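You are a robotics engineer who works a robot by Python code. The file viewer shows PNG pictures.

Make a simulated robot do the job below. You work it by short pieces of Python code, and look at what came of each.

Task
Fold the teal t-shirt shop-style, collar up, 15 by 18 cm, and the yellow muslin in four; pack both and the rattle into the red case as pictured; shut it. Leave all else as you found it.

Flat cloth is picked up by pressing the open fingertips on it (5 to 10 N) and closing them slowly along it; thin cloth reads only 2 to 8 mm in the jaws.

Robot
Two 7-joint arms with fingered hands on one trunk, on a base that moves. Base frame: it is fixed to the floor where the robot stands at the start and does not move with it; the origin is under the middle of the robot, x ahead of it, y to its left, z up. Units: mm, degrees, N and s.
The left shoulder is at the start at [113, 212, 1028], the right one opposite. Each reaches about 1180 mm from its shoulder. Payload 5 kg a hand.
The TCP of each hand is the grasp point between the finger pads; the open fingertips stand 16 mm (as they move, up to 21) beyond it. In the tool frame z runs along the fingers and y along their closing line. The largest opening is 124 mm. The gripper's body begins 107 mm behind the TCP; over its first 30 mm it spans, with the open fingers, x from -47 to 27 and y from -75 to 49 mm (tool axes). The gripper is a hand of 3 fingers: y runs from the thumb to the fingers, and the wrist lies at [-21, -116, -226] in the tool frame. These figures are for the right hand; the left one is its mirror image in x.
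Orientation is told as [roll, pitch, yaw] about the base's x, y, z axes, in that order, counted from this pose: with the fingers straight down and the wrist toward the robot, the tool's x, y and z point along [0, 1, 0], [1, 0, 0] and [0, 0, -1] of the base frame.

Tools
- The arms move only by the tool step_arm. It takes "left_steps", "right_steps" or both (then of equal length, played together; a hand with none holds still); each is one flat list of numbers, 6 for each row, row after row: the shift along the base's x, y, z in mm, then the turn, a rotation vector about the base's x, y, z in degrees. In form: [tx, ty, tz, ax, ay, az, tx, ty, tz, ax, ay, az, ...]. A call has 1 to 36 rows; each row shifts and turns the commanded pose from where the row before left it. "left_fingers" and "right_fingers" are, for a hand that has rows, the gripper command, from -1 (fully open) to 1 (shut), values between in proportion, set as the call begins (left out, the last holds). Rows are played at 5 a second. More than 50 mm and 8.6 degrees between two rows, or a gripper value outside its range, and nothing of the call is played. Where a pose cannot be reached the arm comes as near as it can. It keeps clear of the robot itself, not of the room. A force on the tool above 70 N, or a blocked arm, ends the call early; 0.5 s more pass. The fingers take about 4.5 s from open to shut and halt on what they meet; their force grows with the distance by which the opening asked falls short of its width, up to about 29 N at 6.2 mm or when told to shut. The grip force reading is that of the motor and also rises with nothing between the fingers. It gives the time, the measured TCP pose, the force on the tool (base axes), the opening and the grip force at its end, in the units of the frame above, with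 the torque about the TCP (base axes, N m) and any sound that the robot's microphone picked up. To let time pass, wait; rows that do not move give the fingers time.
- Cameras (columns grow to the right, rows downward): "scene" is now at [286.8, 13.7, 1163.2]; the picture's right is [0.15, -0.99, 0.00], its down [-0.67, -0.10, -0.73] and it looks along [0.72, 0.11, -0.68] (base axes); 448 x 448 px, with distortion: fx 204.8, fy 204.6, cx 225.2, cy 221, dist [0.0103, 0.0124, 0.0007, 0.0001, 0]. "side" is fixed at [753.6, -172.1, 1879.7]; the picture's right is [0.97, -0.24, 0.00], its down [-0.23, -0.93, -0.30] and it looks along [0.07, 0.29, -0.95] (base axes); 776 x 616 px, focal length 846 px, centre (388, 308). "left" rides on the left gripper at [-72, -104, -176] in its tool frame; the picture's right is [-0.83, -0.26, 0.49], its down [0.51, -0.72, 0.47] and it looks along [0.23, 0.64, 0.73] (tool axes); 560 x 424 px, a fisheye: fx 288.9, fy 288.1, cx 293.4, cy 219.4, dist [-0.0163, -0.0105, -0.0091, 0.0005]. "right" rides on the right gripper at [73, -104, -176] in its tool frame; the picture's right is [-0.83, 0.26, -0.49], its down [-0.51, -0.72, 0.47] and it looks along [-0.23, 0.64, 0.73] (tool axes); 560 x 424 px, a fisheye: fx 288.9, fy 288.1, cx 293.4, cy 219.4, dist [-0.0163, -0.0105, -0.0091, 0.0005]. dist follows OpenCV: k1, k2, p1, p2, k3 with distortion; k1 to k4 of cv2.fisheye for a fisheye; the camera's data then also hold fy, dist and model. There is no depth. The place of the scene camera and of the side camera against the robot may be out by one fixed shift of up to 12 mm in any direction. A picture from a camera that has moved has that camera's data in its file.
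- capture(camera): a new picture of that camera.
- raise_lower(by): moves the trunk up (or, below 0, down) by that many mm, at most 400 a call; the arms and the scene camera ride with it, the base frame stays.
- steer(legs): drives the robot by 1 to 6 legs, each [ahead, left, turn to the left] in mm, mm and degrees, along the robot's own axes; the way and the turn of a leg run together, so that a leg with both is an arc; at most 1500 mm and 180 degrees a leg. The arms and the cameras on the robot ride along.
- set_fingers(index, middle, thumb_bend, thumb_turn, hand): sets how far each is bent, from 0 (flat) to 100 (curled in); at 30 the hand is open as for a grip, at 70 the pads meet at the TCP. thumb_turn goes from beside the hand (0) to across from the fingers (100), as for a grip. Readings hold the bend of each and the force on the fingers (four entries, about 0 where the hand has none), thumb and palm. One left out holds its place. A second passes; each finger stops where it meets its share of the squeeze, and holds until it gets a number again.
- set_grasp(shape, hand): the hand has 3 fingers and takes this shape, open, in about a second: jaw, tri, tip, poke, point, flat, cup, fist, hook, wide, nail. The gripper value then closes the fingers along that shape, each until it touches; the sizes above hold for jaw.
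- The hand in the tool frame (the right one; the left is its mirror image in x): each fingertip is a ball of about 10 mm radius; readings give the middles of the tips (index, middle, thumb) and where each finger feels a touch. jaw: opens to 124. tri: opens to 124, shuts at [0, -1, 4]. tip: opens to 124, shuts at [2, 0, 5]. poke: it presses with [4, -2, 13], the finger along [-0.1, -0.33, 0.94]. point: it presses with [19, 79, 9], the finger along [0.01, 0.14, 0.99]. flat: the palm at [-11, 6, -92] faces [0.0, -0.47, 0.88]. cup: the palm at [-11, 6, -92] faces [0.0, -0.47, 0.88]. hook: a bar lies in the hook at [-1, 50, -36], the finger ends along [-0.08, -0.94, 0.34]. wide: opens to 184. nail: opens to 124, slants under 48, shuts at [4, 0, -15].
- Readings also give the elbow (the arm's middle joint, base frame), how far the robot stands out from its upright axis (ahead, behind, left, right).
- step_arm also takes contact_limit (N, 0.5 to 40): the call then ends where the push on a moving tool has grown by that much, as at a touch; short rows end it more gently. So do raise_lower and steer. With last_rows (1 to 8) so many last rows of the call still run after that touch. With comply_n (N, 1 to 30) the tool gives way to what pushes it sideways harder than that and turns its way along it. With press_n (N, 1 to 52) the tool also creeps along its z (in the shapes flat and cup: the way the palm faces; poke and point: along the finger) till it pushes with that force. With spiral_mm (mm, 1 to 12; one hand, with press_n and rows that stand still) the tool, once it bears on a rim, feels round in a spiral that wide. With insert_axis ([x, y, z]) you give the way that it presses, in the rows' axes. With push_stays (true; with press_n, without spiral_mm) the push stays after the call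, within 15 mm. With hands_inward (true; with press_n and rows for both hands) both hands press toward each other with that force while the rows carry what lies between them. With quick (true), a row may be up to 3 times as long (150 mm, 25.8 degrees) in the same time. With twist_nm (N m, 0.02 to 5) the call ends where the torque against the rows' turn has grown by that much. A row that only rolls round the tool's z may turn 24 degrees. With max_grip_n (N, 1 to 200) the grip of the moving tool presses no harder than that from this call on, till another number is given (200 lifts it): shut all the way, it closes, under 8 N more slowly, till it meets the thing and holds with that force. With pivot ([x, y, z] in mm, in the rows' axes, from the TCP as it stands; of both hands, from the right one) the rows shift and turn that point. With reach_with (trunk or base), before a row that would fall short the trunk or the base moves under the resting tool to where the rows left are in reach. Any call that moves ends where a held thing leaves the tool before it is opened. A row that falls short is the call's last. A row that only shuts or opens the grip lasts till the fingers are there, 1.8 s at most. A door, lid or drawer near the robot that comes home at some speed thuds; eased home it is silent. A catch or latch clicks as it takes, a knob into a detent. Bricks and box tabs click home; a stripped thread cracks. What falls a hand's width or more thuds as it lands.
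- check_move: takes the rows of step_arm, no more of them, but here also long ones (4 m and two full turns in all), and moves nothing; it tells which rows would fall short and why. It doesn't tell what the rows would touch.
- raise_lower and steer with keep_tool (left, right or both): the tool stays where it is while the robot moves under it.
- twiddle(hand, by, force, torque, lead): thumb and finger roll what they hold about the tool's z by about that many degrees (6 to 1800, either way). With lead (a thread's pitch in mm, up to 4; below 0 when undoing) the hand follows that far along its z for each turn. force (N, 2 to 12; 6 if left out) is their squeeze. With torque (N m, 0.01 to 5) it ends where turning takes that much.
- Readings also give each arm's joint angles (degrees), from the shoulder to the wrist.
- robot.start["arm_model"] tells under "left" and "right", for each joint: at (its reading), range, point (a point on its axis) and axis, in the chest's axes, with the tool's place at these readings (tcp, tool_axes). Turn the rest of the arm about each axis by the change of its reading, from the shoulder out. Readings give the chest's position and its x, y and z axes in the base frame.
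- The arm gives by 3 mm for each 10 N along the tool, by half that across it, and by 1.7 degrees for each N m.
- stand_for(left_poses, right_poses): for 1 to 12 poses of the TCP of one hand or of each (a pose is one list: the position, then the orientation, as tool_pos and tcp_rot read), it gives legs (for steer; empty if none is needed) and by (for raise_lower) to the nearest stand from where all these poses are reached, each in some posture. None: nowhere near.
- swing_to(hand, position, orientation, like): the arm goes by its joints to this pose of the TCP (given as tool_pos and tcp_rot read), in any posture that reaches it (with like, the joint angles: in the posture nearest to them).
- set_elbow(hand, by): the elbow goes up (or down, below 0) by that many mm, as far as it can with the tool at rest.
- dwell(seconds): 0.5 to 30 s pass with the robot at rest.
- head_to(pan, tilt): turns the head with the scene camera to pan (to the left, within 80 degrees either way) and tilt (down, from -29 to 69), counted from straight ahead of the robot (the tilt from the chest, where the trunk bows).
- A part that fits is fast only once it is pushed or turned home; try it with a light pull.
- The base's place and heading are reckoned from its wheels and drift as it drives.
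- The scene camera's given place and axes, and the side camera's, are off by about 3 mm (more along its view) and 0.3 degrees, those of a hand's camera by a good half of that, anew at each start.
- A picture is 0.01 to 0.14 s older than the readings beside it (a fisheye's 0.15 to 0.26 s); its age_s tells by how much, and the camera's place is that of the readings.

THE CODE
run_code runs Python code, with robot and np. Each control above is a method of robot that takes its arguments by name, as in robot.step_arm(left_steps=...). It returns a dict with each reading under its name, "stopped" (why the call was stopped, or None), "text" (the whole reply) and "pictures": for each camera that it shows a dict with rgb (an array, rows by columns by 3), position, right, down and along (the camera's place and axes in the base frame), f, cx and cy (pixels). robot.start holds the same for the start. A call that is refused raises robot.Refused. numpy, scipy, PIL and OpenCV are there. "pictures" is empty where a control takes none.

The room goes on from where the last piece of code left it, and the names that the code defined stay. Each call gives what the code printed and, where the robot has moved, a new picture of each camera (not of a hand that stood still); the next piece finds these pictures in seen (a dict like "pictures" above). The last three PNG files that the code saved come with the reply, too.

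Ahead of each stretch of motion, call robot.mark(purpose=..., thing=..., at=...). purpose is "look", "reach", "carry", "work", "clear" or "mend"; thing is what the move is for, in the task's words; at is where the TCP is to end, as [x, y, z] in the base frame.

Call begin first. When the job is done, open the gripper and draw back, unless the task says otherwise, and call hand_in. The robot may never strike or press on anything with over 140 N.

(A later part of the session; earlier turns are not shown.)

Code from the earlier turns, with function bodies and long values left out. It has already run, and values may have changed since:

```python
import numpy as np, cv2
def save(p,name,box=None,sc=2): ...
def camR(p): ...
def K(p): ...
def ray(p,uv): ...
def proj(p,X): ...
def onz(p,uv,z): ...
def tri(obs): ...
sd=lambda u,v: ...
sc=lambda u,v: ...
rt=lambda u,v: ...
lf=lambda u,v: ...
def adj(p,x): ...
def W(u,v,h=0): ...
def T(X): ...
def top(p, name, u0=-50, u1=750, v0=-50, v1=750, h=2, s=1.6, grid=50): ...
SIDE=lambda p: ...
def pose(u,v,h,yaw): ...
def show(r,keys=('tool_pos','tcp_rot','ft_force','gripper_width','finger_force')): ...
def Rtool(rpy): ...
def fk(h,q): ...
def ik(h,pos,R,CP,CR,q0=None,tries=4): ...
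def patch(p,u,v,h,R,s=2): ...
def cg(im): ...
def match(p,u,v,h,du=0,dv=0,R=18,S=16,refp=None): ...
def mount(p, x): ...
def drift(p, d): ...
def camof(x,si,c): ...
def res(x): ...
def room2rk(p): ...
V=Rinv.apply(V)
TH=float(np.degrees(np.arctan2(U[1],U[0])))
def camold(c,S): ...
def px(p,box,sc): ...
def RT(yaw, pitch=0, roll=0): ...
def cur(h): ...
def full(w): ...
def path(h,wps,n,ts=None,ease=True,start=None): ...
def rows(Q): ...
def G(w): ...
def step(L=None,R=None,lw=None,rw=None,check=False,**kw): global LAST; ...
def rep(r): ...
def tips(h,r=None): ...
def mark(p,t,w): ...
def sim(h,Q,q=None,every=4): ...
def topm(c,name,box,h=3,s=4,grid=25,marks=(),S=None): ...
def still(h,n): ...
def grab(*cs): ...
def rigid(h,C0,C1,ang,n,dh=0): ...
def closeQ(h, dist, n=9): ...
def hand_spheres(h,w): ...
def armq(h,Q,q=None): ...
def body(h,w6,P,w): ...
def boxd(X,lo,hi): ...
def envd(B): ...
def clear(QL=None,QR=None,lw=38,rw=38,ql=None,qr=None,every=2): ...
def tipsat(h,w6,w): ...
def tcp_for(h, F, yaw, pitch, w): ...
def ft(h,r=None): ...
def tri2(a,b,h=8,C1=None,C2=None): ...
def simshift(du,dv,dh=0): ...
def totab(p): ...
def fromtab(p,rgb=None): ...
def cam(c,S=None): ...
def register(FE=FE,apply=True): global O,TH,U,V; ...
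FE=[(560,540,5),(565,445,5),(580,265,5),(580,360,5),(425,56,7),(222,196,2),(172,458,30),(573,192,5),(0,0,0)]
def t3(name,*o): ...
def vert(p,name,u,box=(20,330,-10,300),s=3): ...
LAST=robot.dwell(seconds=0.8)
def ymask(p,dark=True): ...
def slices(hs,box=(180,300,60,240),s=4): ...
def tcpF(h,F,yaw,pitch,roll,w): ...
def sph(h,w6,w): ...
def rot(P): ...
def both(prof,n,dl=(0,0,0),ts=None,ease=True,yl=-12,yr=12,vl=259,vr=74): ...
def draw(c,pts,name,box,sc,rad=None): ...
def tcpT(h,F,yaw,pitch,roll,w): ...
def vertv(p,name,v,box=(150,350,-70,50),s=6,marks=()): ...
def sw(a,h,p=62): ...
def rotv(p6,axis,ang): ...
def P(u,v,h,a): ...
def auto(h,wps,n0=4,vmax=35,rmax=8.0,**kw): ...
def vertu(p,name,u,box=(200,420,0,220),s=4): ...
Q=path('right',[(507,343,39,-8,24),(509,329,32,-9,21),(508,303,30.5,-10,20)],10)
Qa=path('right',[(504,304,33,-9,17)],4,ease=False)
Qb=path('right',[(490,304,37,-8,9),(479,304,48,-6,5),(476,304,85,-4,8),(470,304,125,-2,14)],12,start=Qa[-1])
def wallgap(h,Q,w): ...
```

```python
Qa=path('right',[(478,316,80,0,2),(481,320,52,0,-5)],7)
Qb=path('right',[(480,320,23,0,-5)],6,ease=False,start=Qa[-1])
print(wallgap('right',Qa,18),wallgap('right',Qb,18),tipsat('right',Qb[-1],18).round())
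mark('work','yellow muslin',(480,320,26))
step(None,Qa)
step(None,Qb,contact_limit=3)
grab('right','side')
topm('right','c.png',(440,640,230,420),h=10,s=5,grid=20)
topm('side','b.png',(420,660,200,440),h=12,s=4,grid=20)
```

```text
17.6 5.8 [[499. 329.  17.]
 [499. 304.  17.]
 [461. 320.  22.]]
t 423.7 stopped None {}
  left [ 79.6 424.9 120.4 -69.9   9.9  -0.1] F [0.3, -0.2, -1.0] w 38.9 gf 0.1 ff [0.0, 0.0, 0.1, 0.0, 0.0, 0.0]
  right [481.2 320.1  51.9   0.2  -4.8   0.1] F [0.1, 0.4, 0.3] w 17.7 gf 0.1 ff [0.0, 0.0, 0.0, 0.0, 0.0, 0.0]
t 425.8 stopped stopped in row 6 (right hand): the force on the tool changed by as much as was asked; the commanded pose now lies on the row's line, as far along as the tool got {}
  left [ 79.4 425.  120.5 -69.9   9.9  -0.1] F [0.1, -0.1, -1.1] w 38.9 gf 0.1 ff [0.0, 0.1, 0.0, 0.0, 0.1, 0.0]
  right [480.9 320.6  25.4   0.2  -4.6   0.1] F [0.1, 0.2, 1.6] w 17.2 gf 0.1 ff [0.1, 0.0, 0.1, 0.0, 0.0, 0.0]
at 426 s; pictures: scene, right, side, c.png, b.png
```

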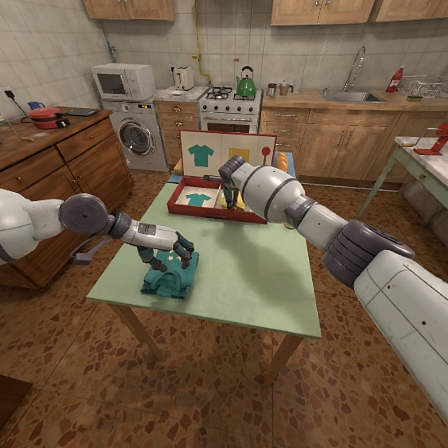

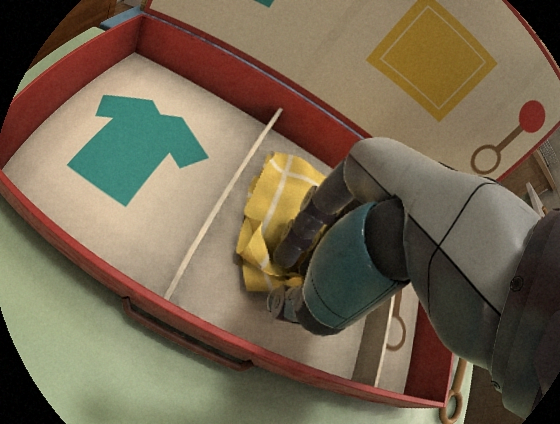

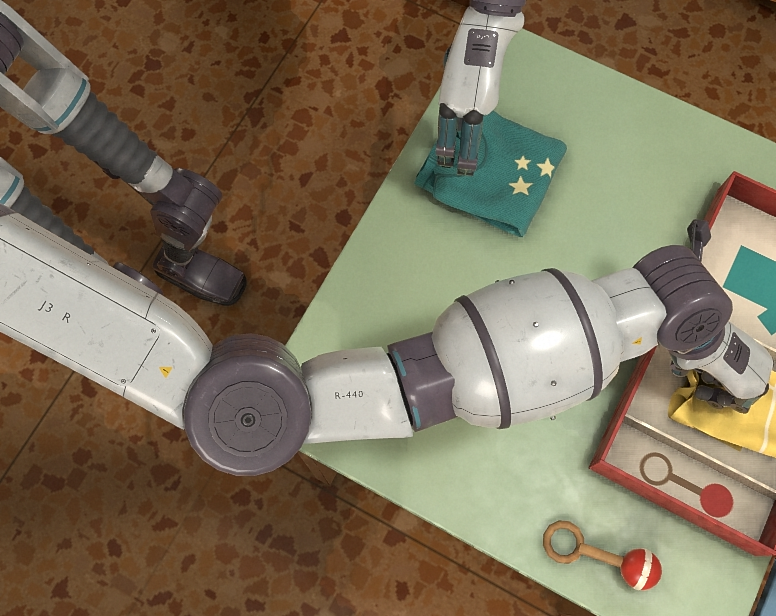

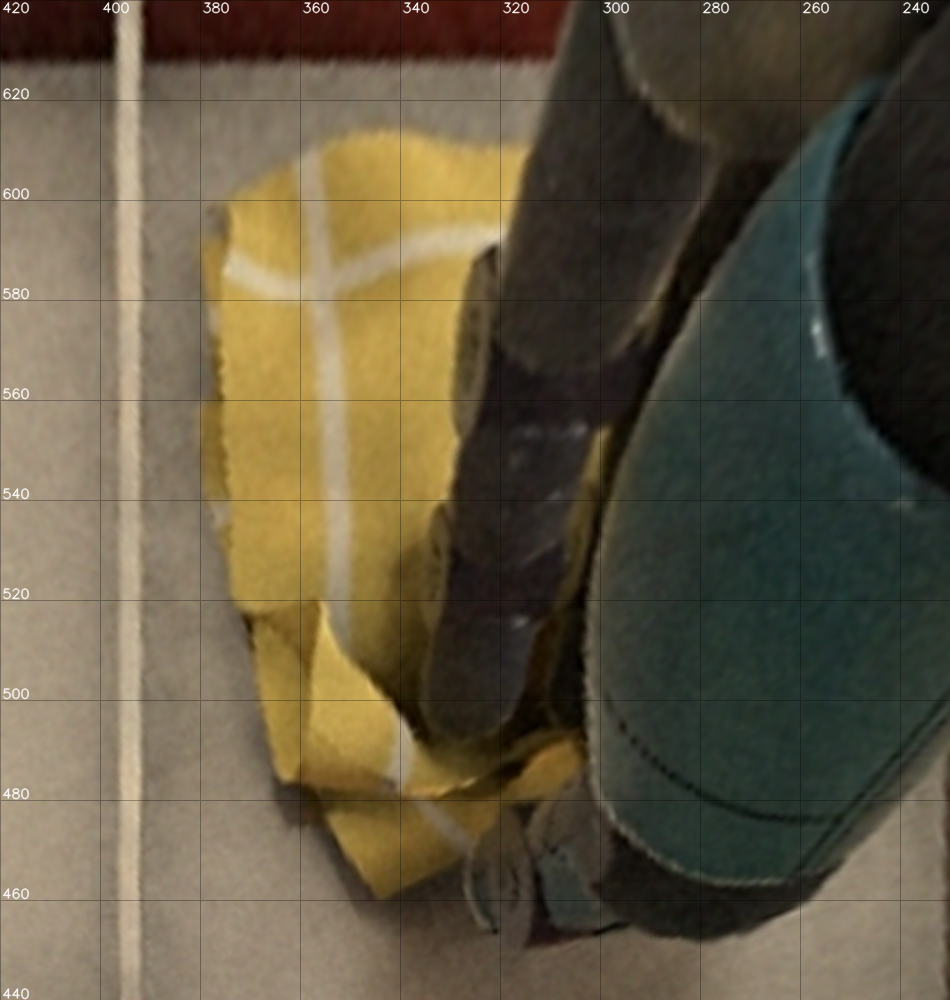

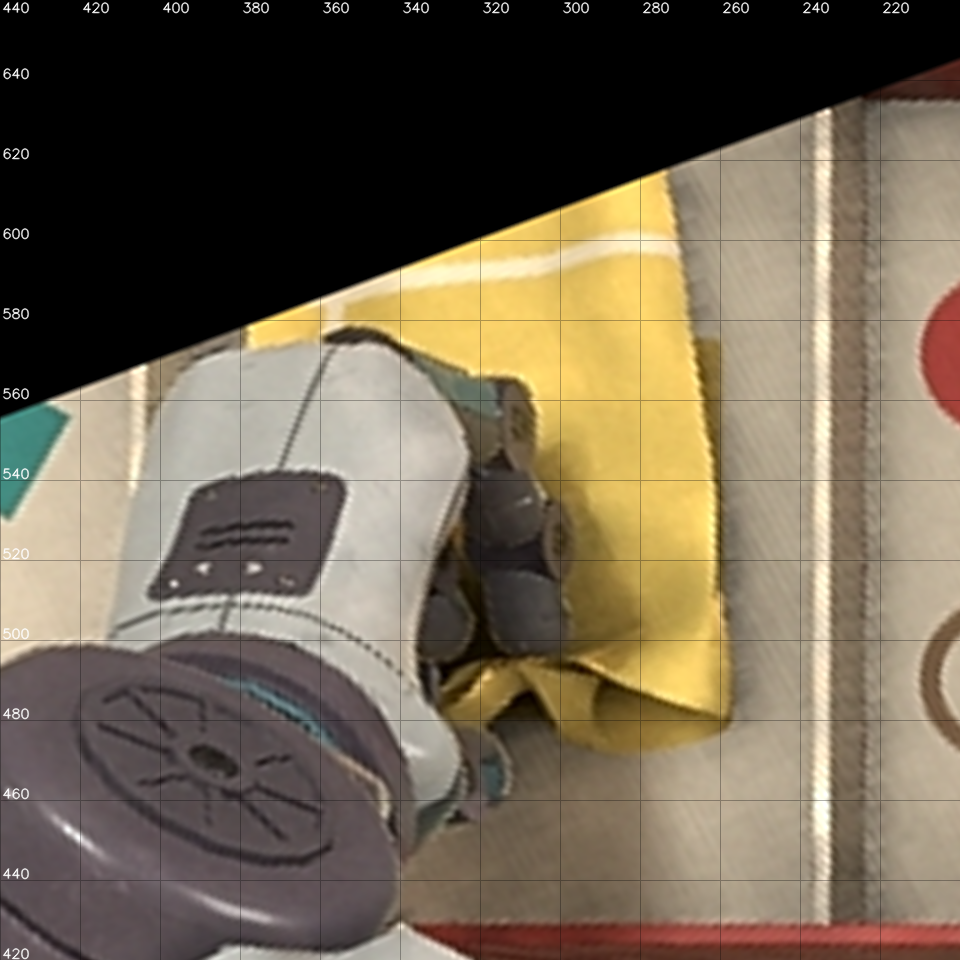

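```python
wp=[tcpF('right',(497,317,23.5),0,-8,0,17),tcpF('right',(483,317,23),0,-12,0,17),tcpF('right',(480,317,20.5),0,-13,0,17)]
Qa=path('right',wp,6,ease=False)
Qb=path('right',[(462,320,50,0,-10),(455,315,120,0,8)],7,start=Qa[-1])
print(np.round(wp),wallgap('right',Qa,18),wallgap('right',Qb,18))
if min(wallgap('right',Qa,18),wallgap('right',Qb,18))>2:
    step(None,Qa)
    mark('clear','yellow muslin',(455,315,120))
    step(None,Qb)
    grab('right','side')
    topm('right','c.png',(440,640,230,420),h=10,s=5,grid=20)
    topm('side','b.png',(420,660,200,440),h=12,s=4,grid=20)
```

```text
[[479. 320.  30.   0.  -8.   0.]
 [466. 320.  31.   0. -12.   0.]
 [463. 320.  29.   0. -13.   0.]] -1.9 -1.9
at 426 s; pictures: none, as the robot has not moved
```

```python
for pit,uf in ((-13,485),(-18,484),(-22,483),(-25,482)):
    print(pit,uf,wallgap('right',[full(tcpF('right',(uf,317,21),0,pit,0,17))],18))
wp=[tcpF('right',(498,317,23.5),0,-9,0,17),tcpF('right',(487,317,23),0,-15,0,17),tcpF('right',(485,317,20.5),0,-17,0,17)]
Qa=path('right',wp,6,ease=False)
Qb=path('right',[(468,320,52,0,-13),(458,315,120,0,8)],7,start=Qa[-1])
print(np.round(wp),wallgap('right',Qa,18),wallgap('right',Qb,18)); clear(None,np.vstack([Qa,Qb[1:]]),39,18)
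r_=robot.check_move(right_steps=rows(np.vstack([Qa,Qb[1:]])))['text']; print(r_[:200])
if min(wallgap('right',Qa,18),wallgap('right',Qb,18))>2 and 'every row' in r_:
    step(None,Qa)
    mark('clear','yellow muslin',(458,315,120))
    step(None,Qb)
    grab('right','side')
    topm('right','c.png',(440,640,230,420),h=10,s=5,grid=20)
    topm('side','b.png',(420,660,200,440),h=12,s=4,grid=20)
```

```text
-13 485 3.1
-18 484 7.1
-22 483 9.2
-25 482 10.5
[[480. 320.  30.   0.  -9.   0.]
 [470. 320.  32.   0. -15.   0.]
 [468. 320.  30.   0. -17.   0.]] 6.9 6.9
{'hands': (170, (9, 20), 13), 'Rwalls': (8, 11, 6)}
every row is in reach
right fingertips at the last pose, as now bent (base frame): [[1177.0, -31.0, 909.0], [1160.0, -48.0, 909.0], [1146.0, -12.0, 906.0]]
t 427.5 stopped None {}
  left [ 79.4 425.1 120.4 -69.9   9.9  -0.1] F [0.2, -0.4, -0.9] w 38.9 gf 0.0 ff [0.0, 0.1, 0.0, 0.0, 0.0, 0.0]
  right [467.5 320.5  29.1  -0.2 -17.1  -0.1] F [0.0, -0.5, 1.1] w 17.2 gf 0.0 ff [0.1, 0.0, 0.0, 0.1, 0.1, 0.0]
t 429.4 stopped None {}
  left [ 79.4 424.8 120.5 -69.9   9.9   0. ] F [0.1, -0.2, -0.9] w 38.9 gf 0.1 ff [0.0, 0.1, 0.1, 0.0, 0.1, 0.0]
  right [457.3 313.6 119.3  -0.4   8.   -0.2] F [-0.5, 0.0, -0.3] w 17.2 gf 0.1 ff [0.1, 0.0, 0.1, 0.0, 0.0, 0.1]
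at 429 s; pictures: scene, right, side, c.png, b.png
```

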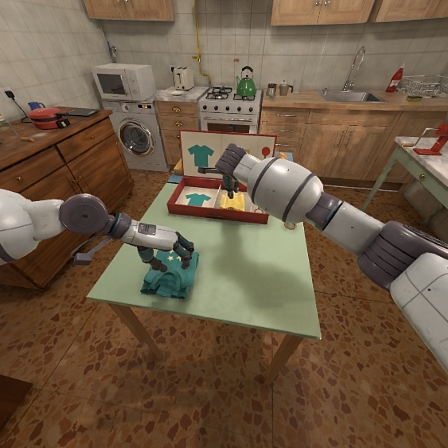

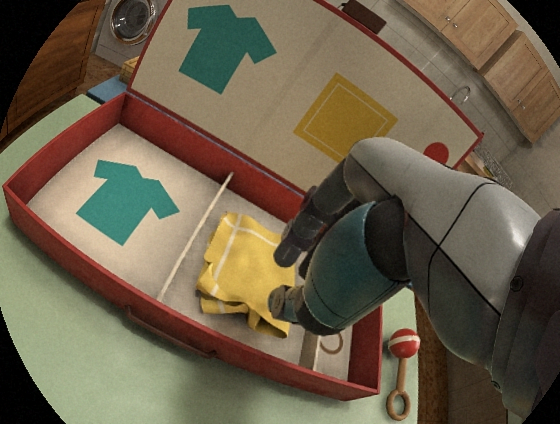

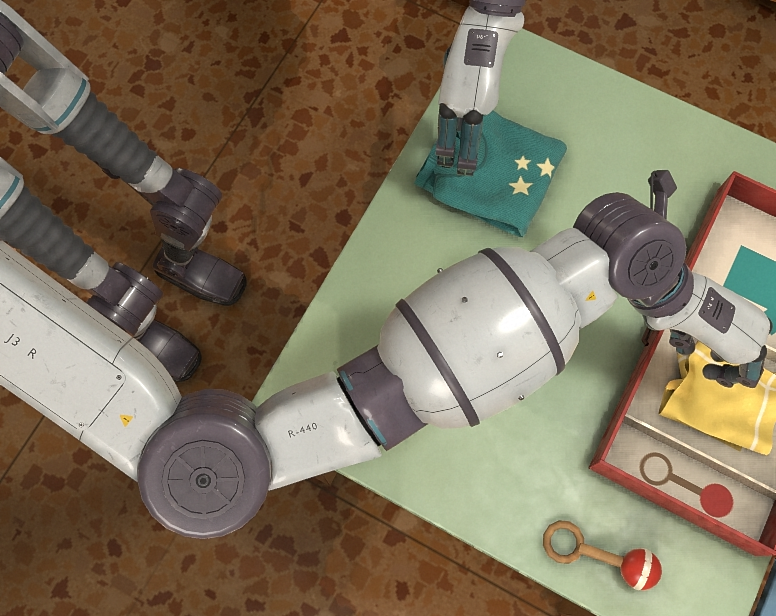

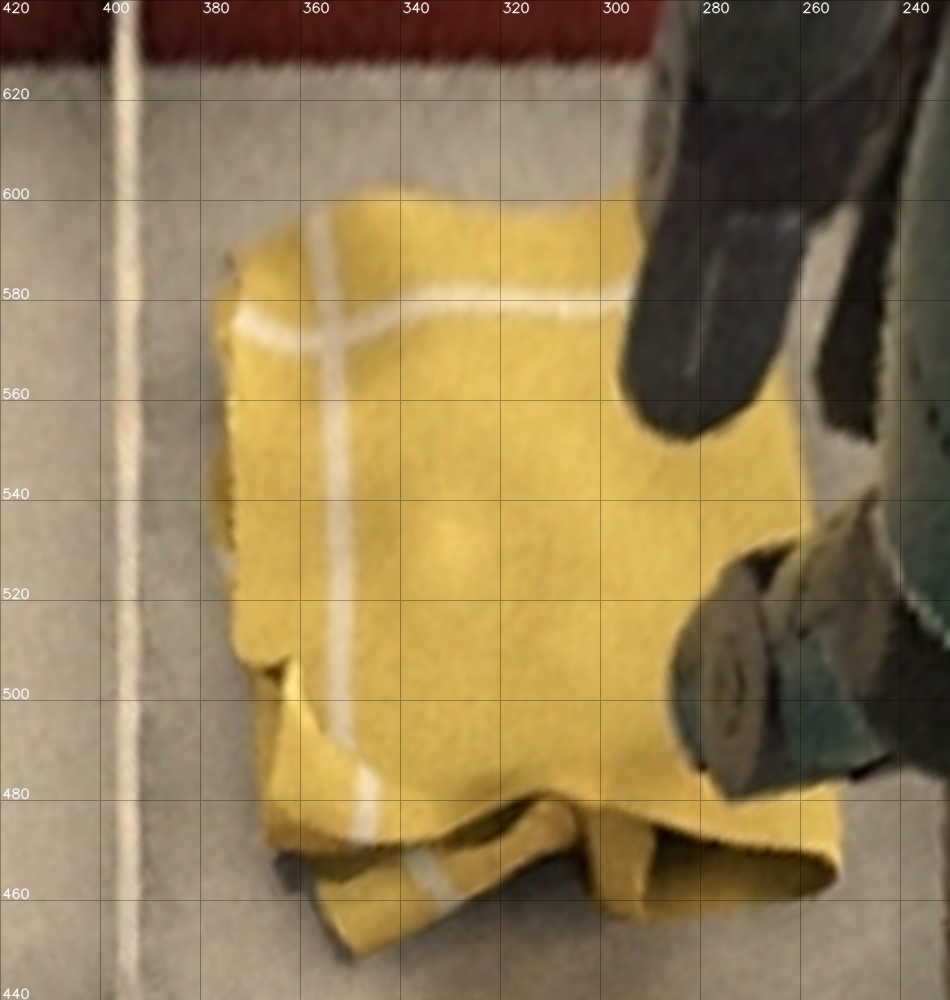

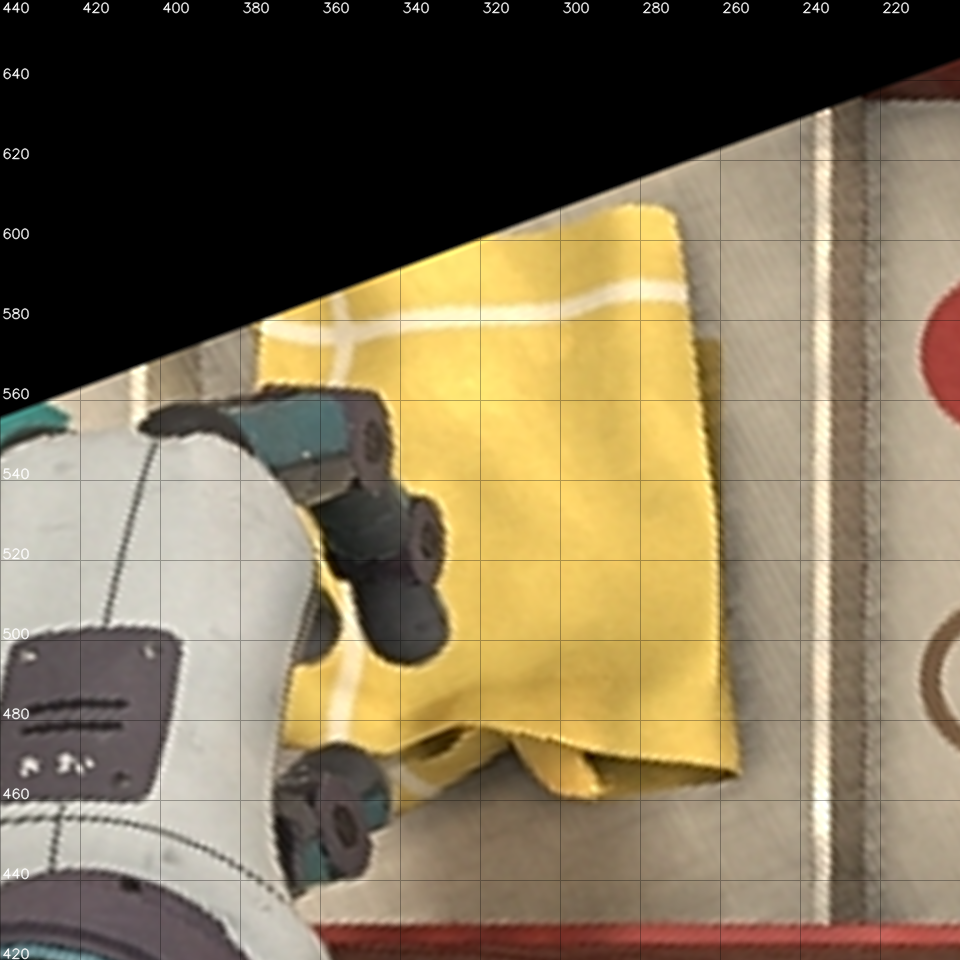

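```python
grab('side','right','scene')
topm('side','a.png',(380,660,10,250),h=15,s=4,grid=20)
save(cam('right'),'b.png',(360,310,450,424),9)
for yaw in (90,):
  for pit in (0,-8,-16,-24,-32):
    out=[]
    for v in (186,194,202):
        for H in range(24,80):
            if wallgap('right',[full((520,v,H,yaw,pit))],24)>1.5: out.append(H); break
    print(yaw,pit,out)
for yaw in (-90,):
  for pit in (0,10,20,30,40):
    out=[]
    for v in (186,194,202):
        for H in range(24,80):
            if wallgap('right',[full((520,v,H,yaw,pit))],24)>1.5: out.append(H); break
    print(yaw,pit,out)
```

```text
90 0 [77, 69, 59]
90 -8 [74, 67, 59]
90 -16 [70, 63, 62]
90 -24 [67, 62, 64]
90 -32 [64, 66, 67]
-90 0 [78, 72, 65]
-90 10 [74, 67, 59]
-90 20 [70, 62, 62]
-90 30 [66, 61, 64]
-90 40 [64, 65, 67]
at 429 s; pictures: a.png, b.png
```

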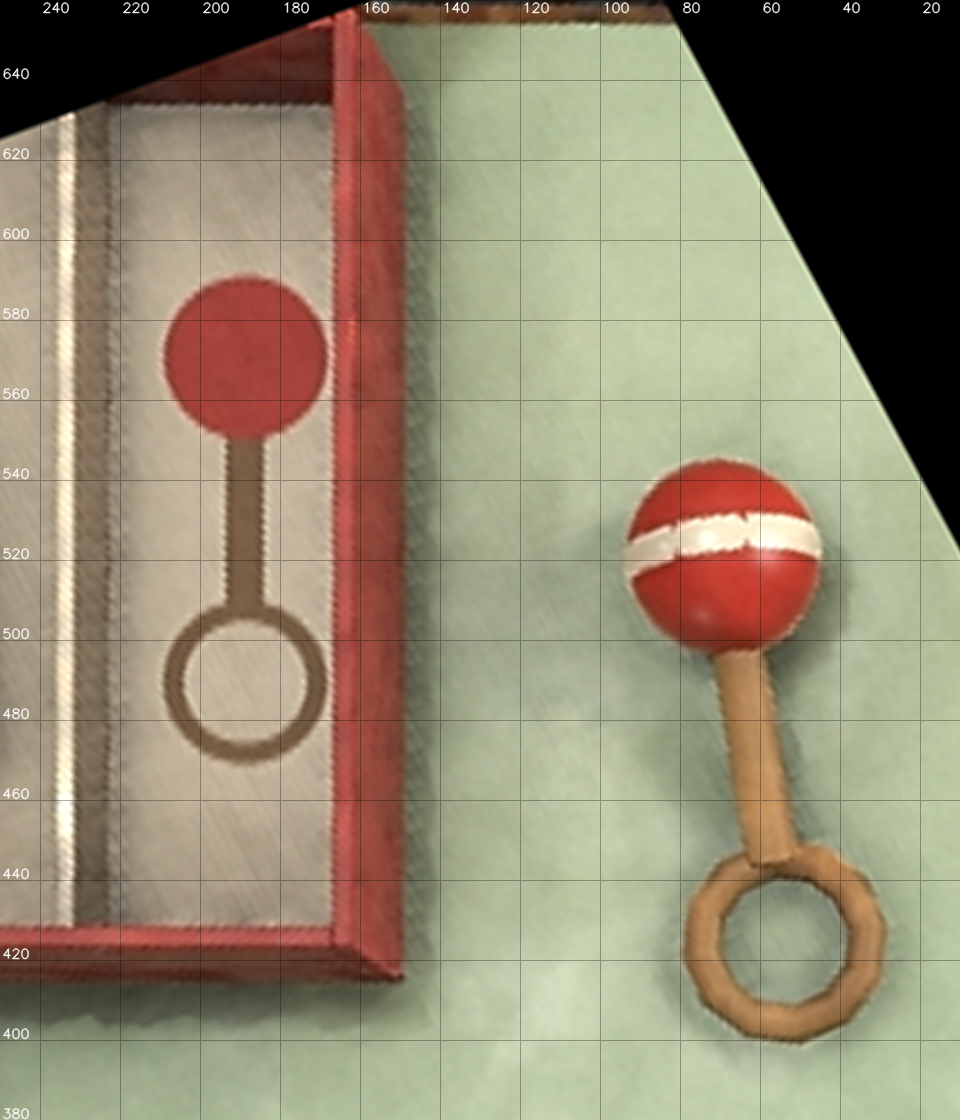

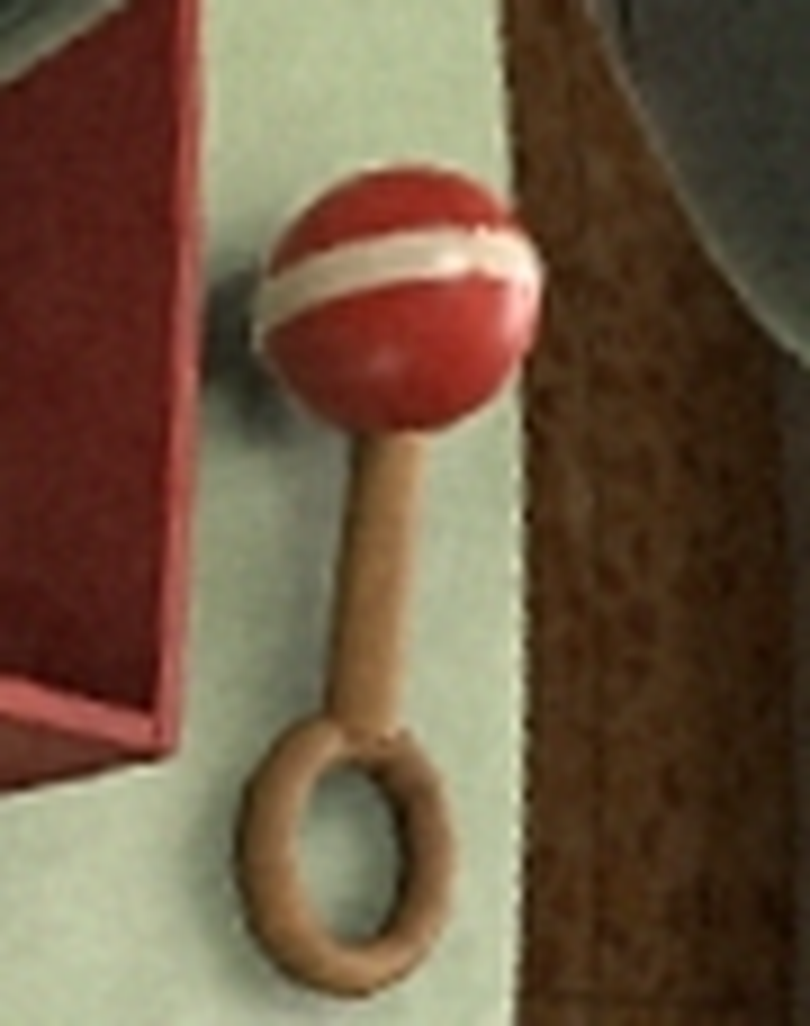

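```python
print(LAST['robot x, y, heading'],TH, T(np.r_[LAST['robot x, y, heading'][:2],0]))
```

```text
[422.4, 523.6, -42.8] -43.59362906647704 [-453.7  203.4 -792.2]
at 429 s; pictures: none, as the robot has not moved
```

```python
L0=LAST; du,dv=130,210
try:
    LAST=simshift(du,dv)
    print(cur('left'))
    Q1=path('left',[(160,520,115,-95,5),(140,468,50,-110,0),(140,468,32,-110,0)],12)
    Q2=path('left',[(235,672,32,-20,0)],14,start=Q1[-1])
    Q3=path('left',[(235,690,75,-30,8),(235,760,70,-65,35),(235,785,15,-90,62)],16,start=Q2[-1])
    Q4=path('left',[(235,715,10,-90,66),(235,705,100,-90,55),(250,690,230,-85,38),(470,540,250,-25,32),(600,492,180,0,30),(485,492,55,0,22)],30,start=Q3[-1])
    q=None
    for Q in (Q1,Q2,Q3,Q4):
        A=armq('left',Q,q); q=A[-1][0]; print('err',round(max(a[2] for a in A),1),np.min([a[0] for a in A],0).round(),np.max([a[0] for a in A],0).round())
    def lean(u,v,h,yaw,pit,a): return (u,v,h)+rotv(np.array([0,0,0,yaw,pit,0.]),V,a)
    Q5=path('right',[(450,200,140,45,0),lean(466,61,110,98,0,-10),lean(466,61,22,98,0,-10),lean(470,70,130,95,-5,0),lean(500,196,130,90,-14,15),lean(500,196,58,90,-16,21)],36)
    A=armq('right',Q5); print('err',[round(a[2]) for a in A],A[-1][0].round(),A[-1][1][5].round())
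    print(envd(body('right',Q5[-1],A[-1][1],17)), tipsat('right',Q5[-1],13).round(), wallgap('right',Q5[-1:],17))
finally: LAST=L0
```

```text
[209.4 634.8 120.5 -69.9   9.9   0. ]
err 0.0 [ 97.  50. -97. 122.  96. -52. -48.] [101.  77. -90. 127. 103. -36. -37.]
err 0.0 [ 84.  50. -97. 122.  37. -51. -48.] [ 97.  73. -85. 130.  96. -40.  52.]
err 0.4 [  37.   57.  -90.   69.   37.  -92. -114.] [ 87.  87. -37. 131. 164. -13.  52.]
err 0.2 [  44.   23.  -50.   69.   -1.  -92. -114.] [ 72.  74. -39. 118. 164. -27.  51.]
err [0, 0, 0, 0, 0, 0, 0, 0, 0, 0, 0, 0, 0, 0, 0, 0, 0, 0, 0, 0, 0, 0, 0, 0, 0, 0, 0, 0, 0, 0, 0, 0, 0, 0, 0, 0, 0] [ 98.  24. -71.  42.  97. -98. -68.] [609. 147. 283.]
{'table': (131, 14), 'walls': (6, 5), 'lid': (3, 20)} [[489. 211.  53.]
 [512. 211.  44.]
 [501. 179.  60.]] -1.7
at 429 s; pictures: none, as the robot has not moved
```

```python
Q=auto('right',[(430,200,150,25,5),lean(336,-149,130,98,0,-10)],n0=16)
clear(None,Q,39,40)
hd=LAST['robot x, y, heading'][2]; d=W(du,dv,0)-W(0,0,0); a=np.radians(hd); leg=[float(d[0]*np.cos(a)+d[1]*np.sin(a)),float(-d[0]*np.sin(a)+d[1]*np.cos(a)),0.0]; print(leg)
mark('reach','rattle',(466,61,130))
step(None,Q,rw=40)
mark('reach','teal t-shirt',(140,468,32))
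LAST=robot.steer(legs=[leg]); rep(LAST)
grab('scene','side','left','right')
print(T(np.r_[LAST['robot x, y, heading'][:2],0]))
FE2=[f for f in FE if f not in [(222,196,2),(580,265,5),(580,360,5)]]
register(FE2,apply=False)
```

```text
{'hands': (169, (9, 20), 0), 'Rwalls': (44, 10, 0)}
[132.89623858191845, 208.17922511811256, 0.0]
t 433.6 stopped None {}
  left [ 79.4 425.1 120.4 -69.9   9.9  -0.1] F [0.7, -0.3, -0.3] w 38.9 gf 0.2 ff [0.0, 0.1, 0.0, 0.1, 0.0, 0.1]
  right [ 336.1 -147.8  130.2   97.8   -1.5   -9.7] F [-0.4, -0.1, -0.3] w 40.5 gf 0.1 ff [0.0, 0.1, 0.0, 0.0, 0.0, 0.0]
t 436.5 stopped None {}
  left [209.2 635.7 119.9 -69.9  10.   -0.1] F [0.2, -0.6, -0.8] w 38.9 gf 0.0 ff [0.0, 0.0, 0.0, 0.0, 0.0, 0.2]
  right [465.9  62.9 130.   98.3  -1.6  -9.7] F [0.0, 0.4, 0.0] w 40.5 gf 0.1 ff [0.0, 0.0, 0.0, 0.0, 0.1, 0.0]
[-329.7  413.3 -792.2]
(560, 540, 5) 0.99 -1.5 -3.0
(565, 445, 5) 1.0 -1.5 -3.5
(425, 56, 7) 0.87 -2.5 -3.0
(172, 458, 30) 0.99 -1.5 -2.0
(573, 192, 5) 0.99 -1.5 -3.0
(0, 0, 0) 0.59 -3.5 -2.0
drift [-1.71, -2.9, -0.13] rms 0.25
at 436 s; pictures: scene, right, left, side
```

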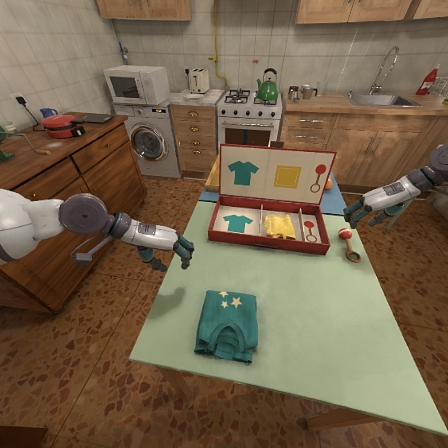

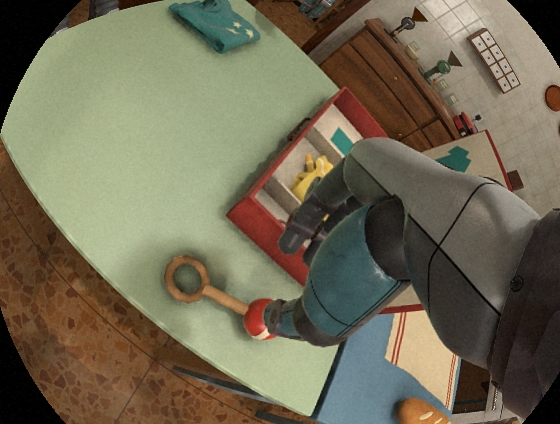

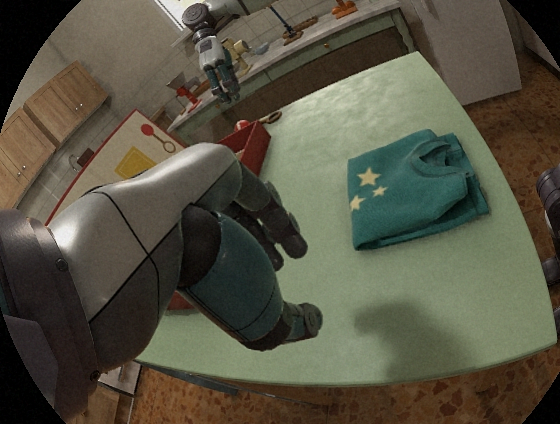

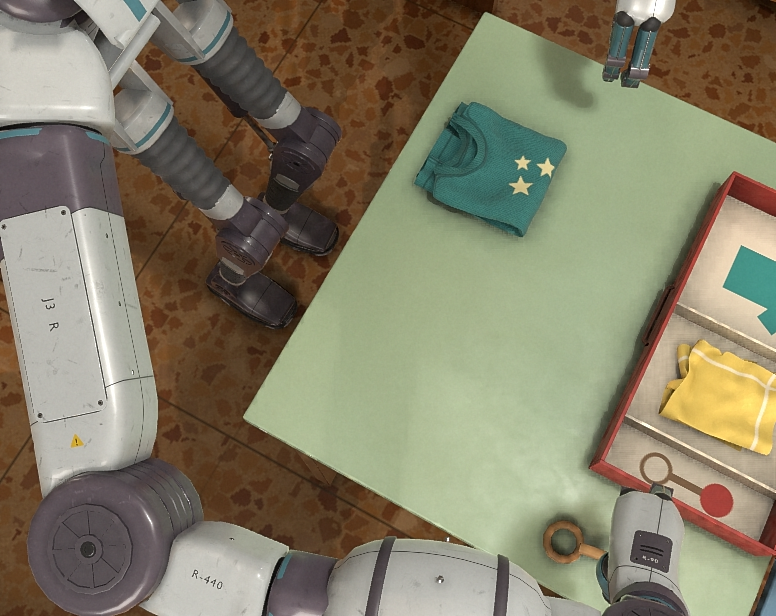

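```python
register(FE2)
topm('side','a.png',(0,660,150,730),h=15,s=2,grid=50)
save(cam('left'),'b.png',(330,110,510,270),7)
save(cam('scene'),'c.png',(180,190,340,380),6)
Q1=auto('left',[(165,520,112,-95,5),(140,468,62,-110,0),(140,468,44,-110,0)],n0=12)
Q2=auto('left',[(170,560,32,-60,0),(235,640,32,-24,0),(240,672,32,-20,0)],n0=20,start=np.r_[Q1[-1][:2],32,Q1[-1][3:]])
Q3=auto('left',[(240,685,80,-30,8),(240,765,80,-65,35),(240,795,20,-90,62)],start=Q2[-1])
Q4=auto('left',[(240,715,10,-90,66),(240,705,100,-90,55),(255,690,230,-85,38),(470,540,250,-25,32),(600,492,180,0,30),(485,492,55,0,22)],start=Q3[-1])
print(len(Q1),len(Q2),len(Q3),len(Q4))
QQ=np.vstack([Q1[::4],Q2[2::4],Q3[1::3],Q4[1::4]]); print(len(QQ)); step(QQ,None,check=True)
```

```text
(560, 540, 5) 0.99 -1.5 -3.0
(565, 445, 5) 1.0 -1.5 -3.5
(425, 56, 7) 0.87 -2.5 -3.0
(172, 458, 30) 0.99 -1.5 -2.0
(573, 192, 5) 0.99 -1.5 -3.0
(0, 0, 0) 0.59 -3.5 -2.0
drift [-1.71, -2.9, -0.13] rms 0.25
13 21 18 38
25
left_steps 24 127.5 29.4
every row is in reach
at 436 s; pictures: scene, side, a.png, b.png, c.png
```

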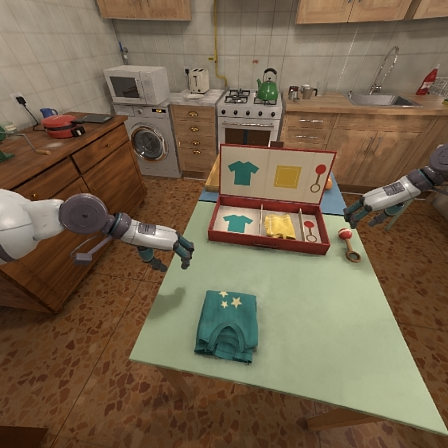

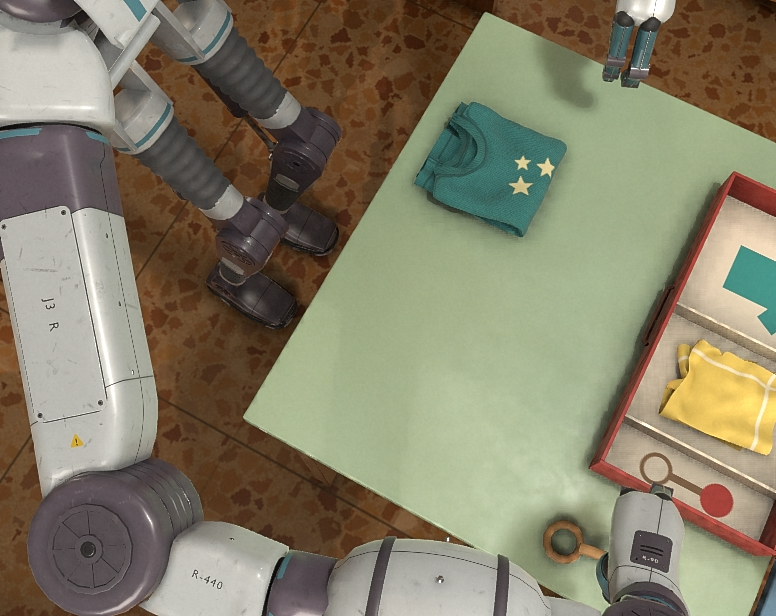

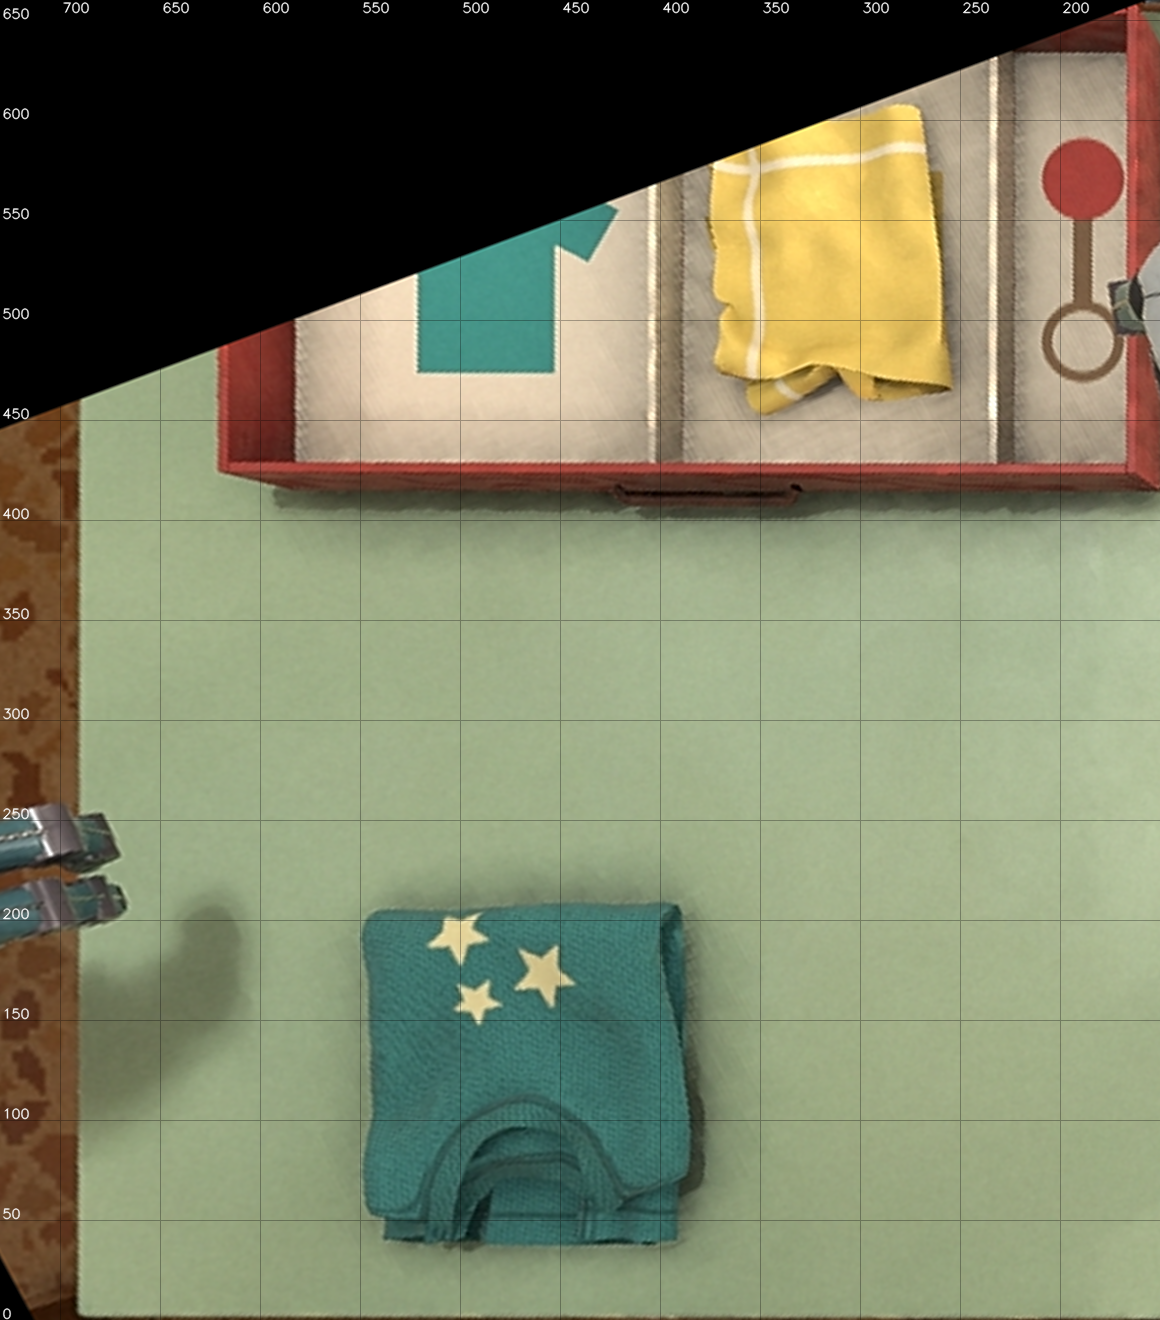

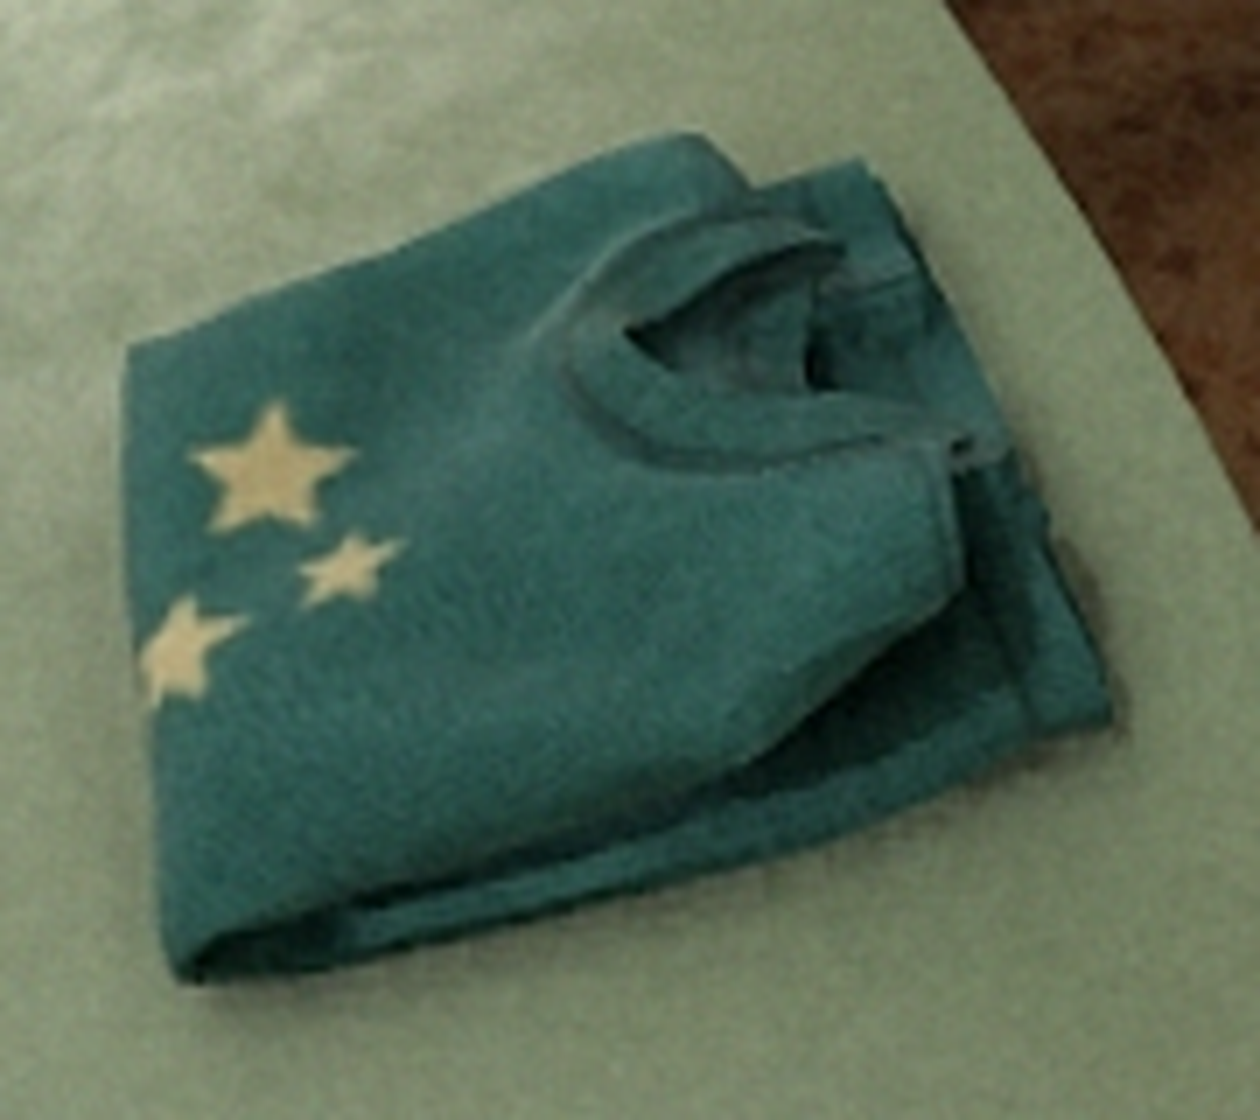

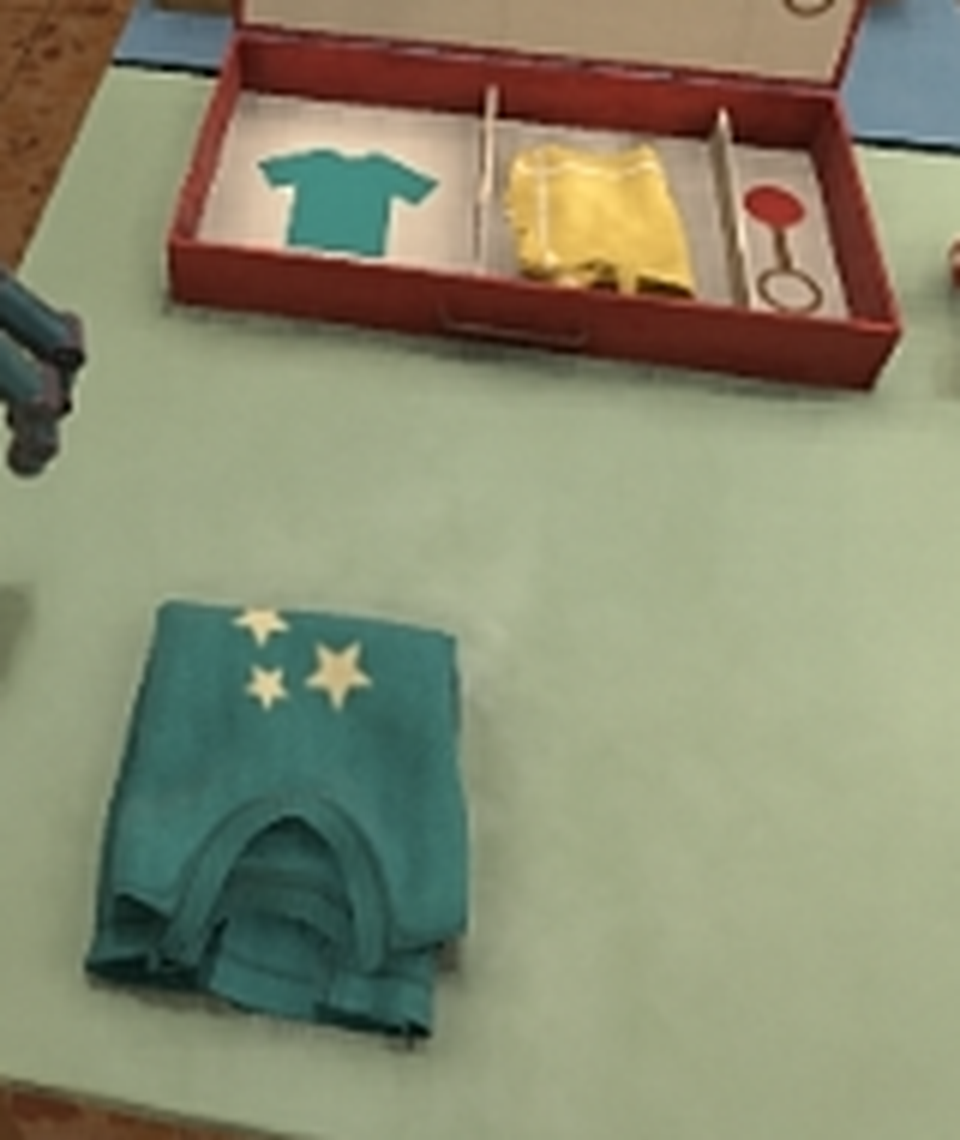

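```python
Q1=auto('left',[(165,520,112,-90,5),(140,470,62,-102,1),(140,469,35,-102,1)],n0=12)
clear(Q1,None,58,40)
mark('reach','teal t-shirt',(140,469,28))
step(Q1,None,lw=58)
step(still('left',7),None,press_n=5)
print(tips('left'))
grab('left','right','scene')
save(cam('left'),'a.png',(180,140,460,420),4)
save(cam('scene'),'b.png',(170,260,300,380),8)
```

```text
{'hands': (392, (7, 2), 10)}
t 439.2 stopped None {}
  left [ 140.3  469.1   35.6 -101.8    0.9   -0.2] F [-0.1, -0.2, -0.5] w 56.4 gf 0.1 ff [0.1, 0.0, 0.1, 0.1, 0.0, 0.0]
  right [468.1  65.3 130.   98.4  -1.6  -9.7] F [-0.1, 0.4, -0.1] w 40.5 gf 0.2 ff [0.0, 0.0, 0.1, 0.0, 0.0, 0.0]
t 441.2 stopped None {}
  left [ 139.8  468.3   30.6 -101.9    0.9    0. ] F [0.2, -0.4, 5.2] w 56.1 gf 0.1 ff [0.0, 0.0, 0.0, 0.0, 0.0, 0.1]
  right [467.6  65.1 130.1  98.4  -1.6  -9.7] F [-0.2, 0.3, 0.0] w 40.5 gf 0.1 ff [0.1, 0.1, 0.1, 0.1, 0.0, 0.0]
[[124.  433.3  25. ]
 [147.1 427.7  25.8]
 [148.1 508.5  25.6]]
at 441 s; pictures: scene, left, side, a.png, b.png
```

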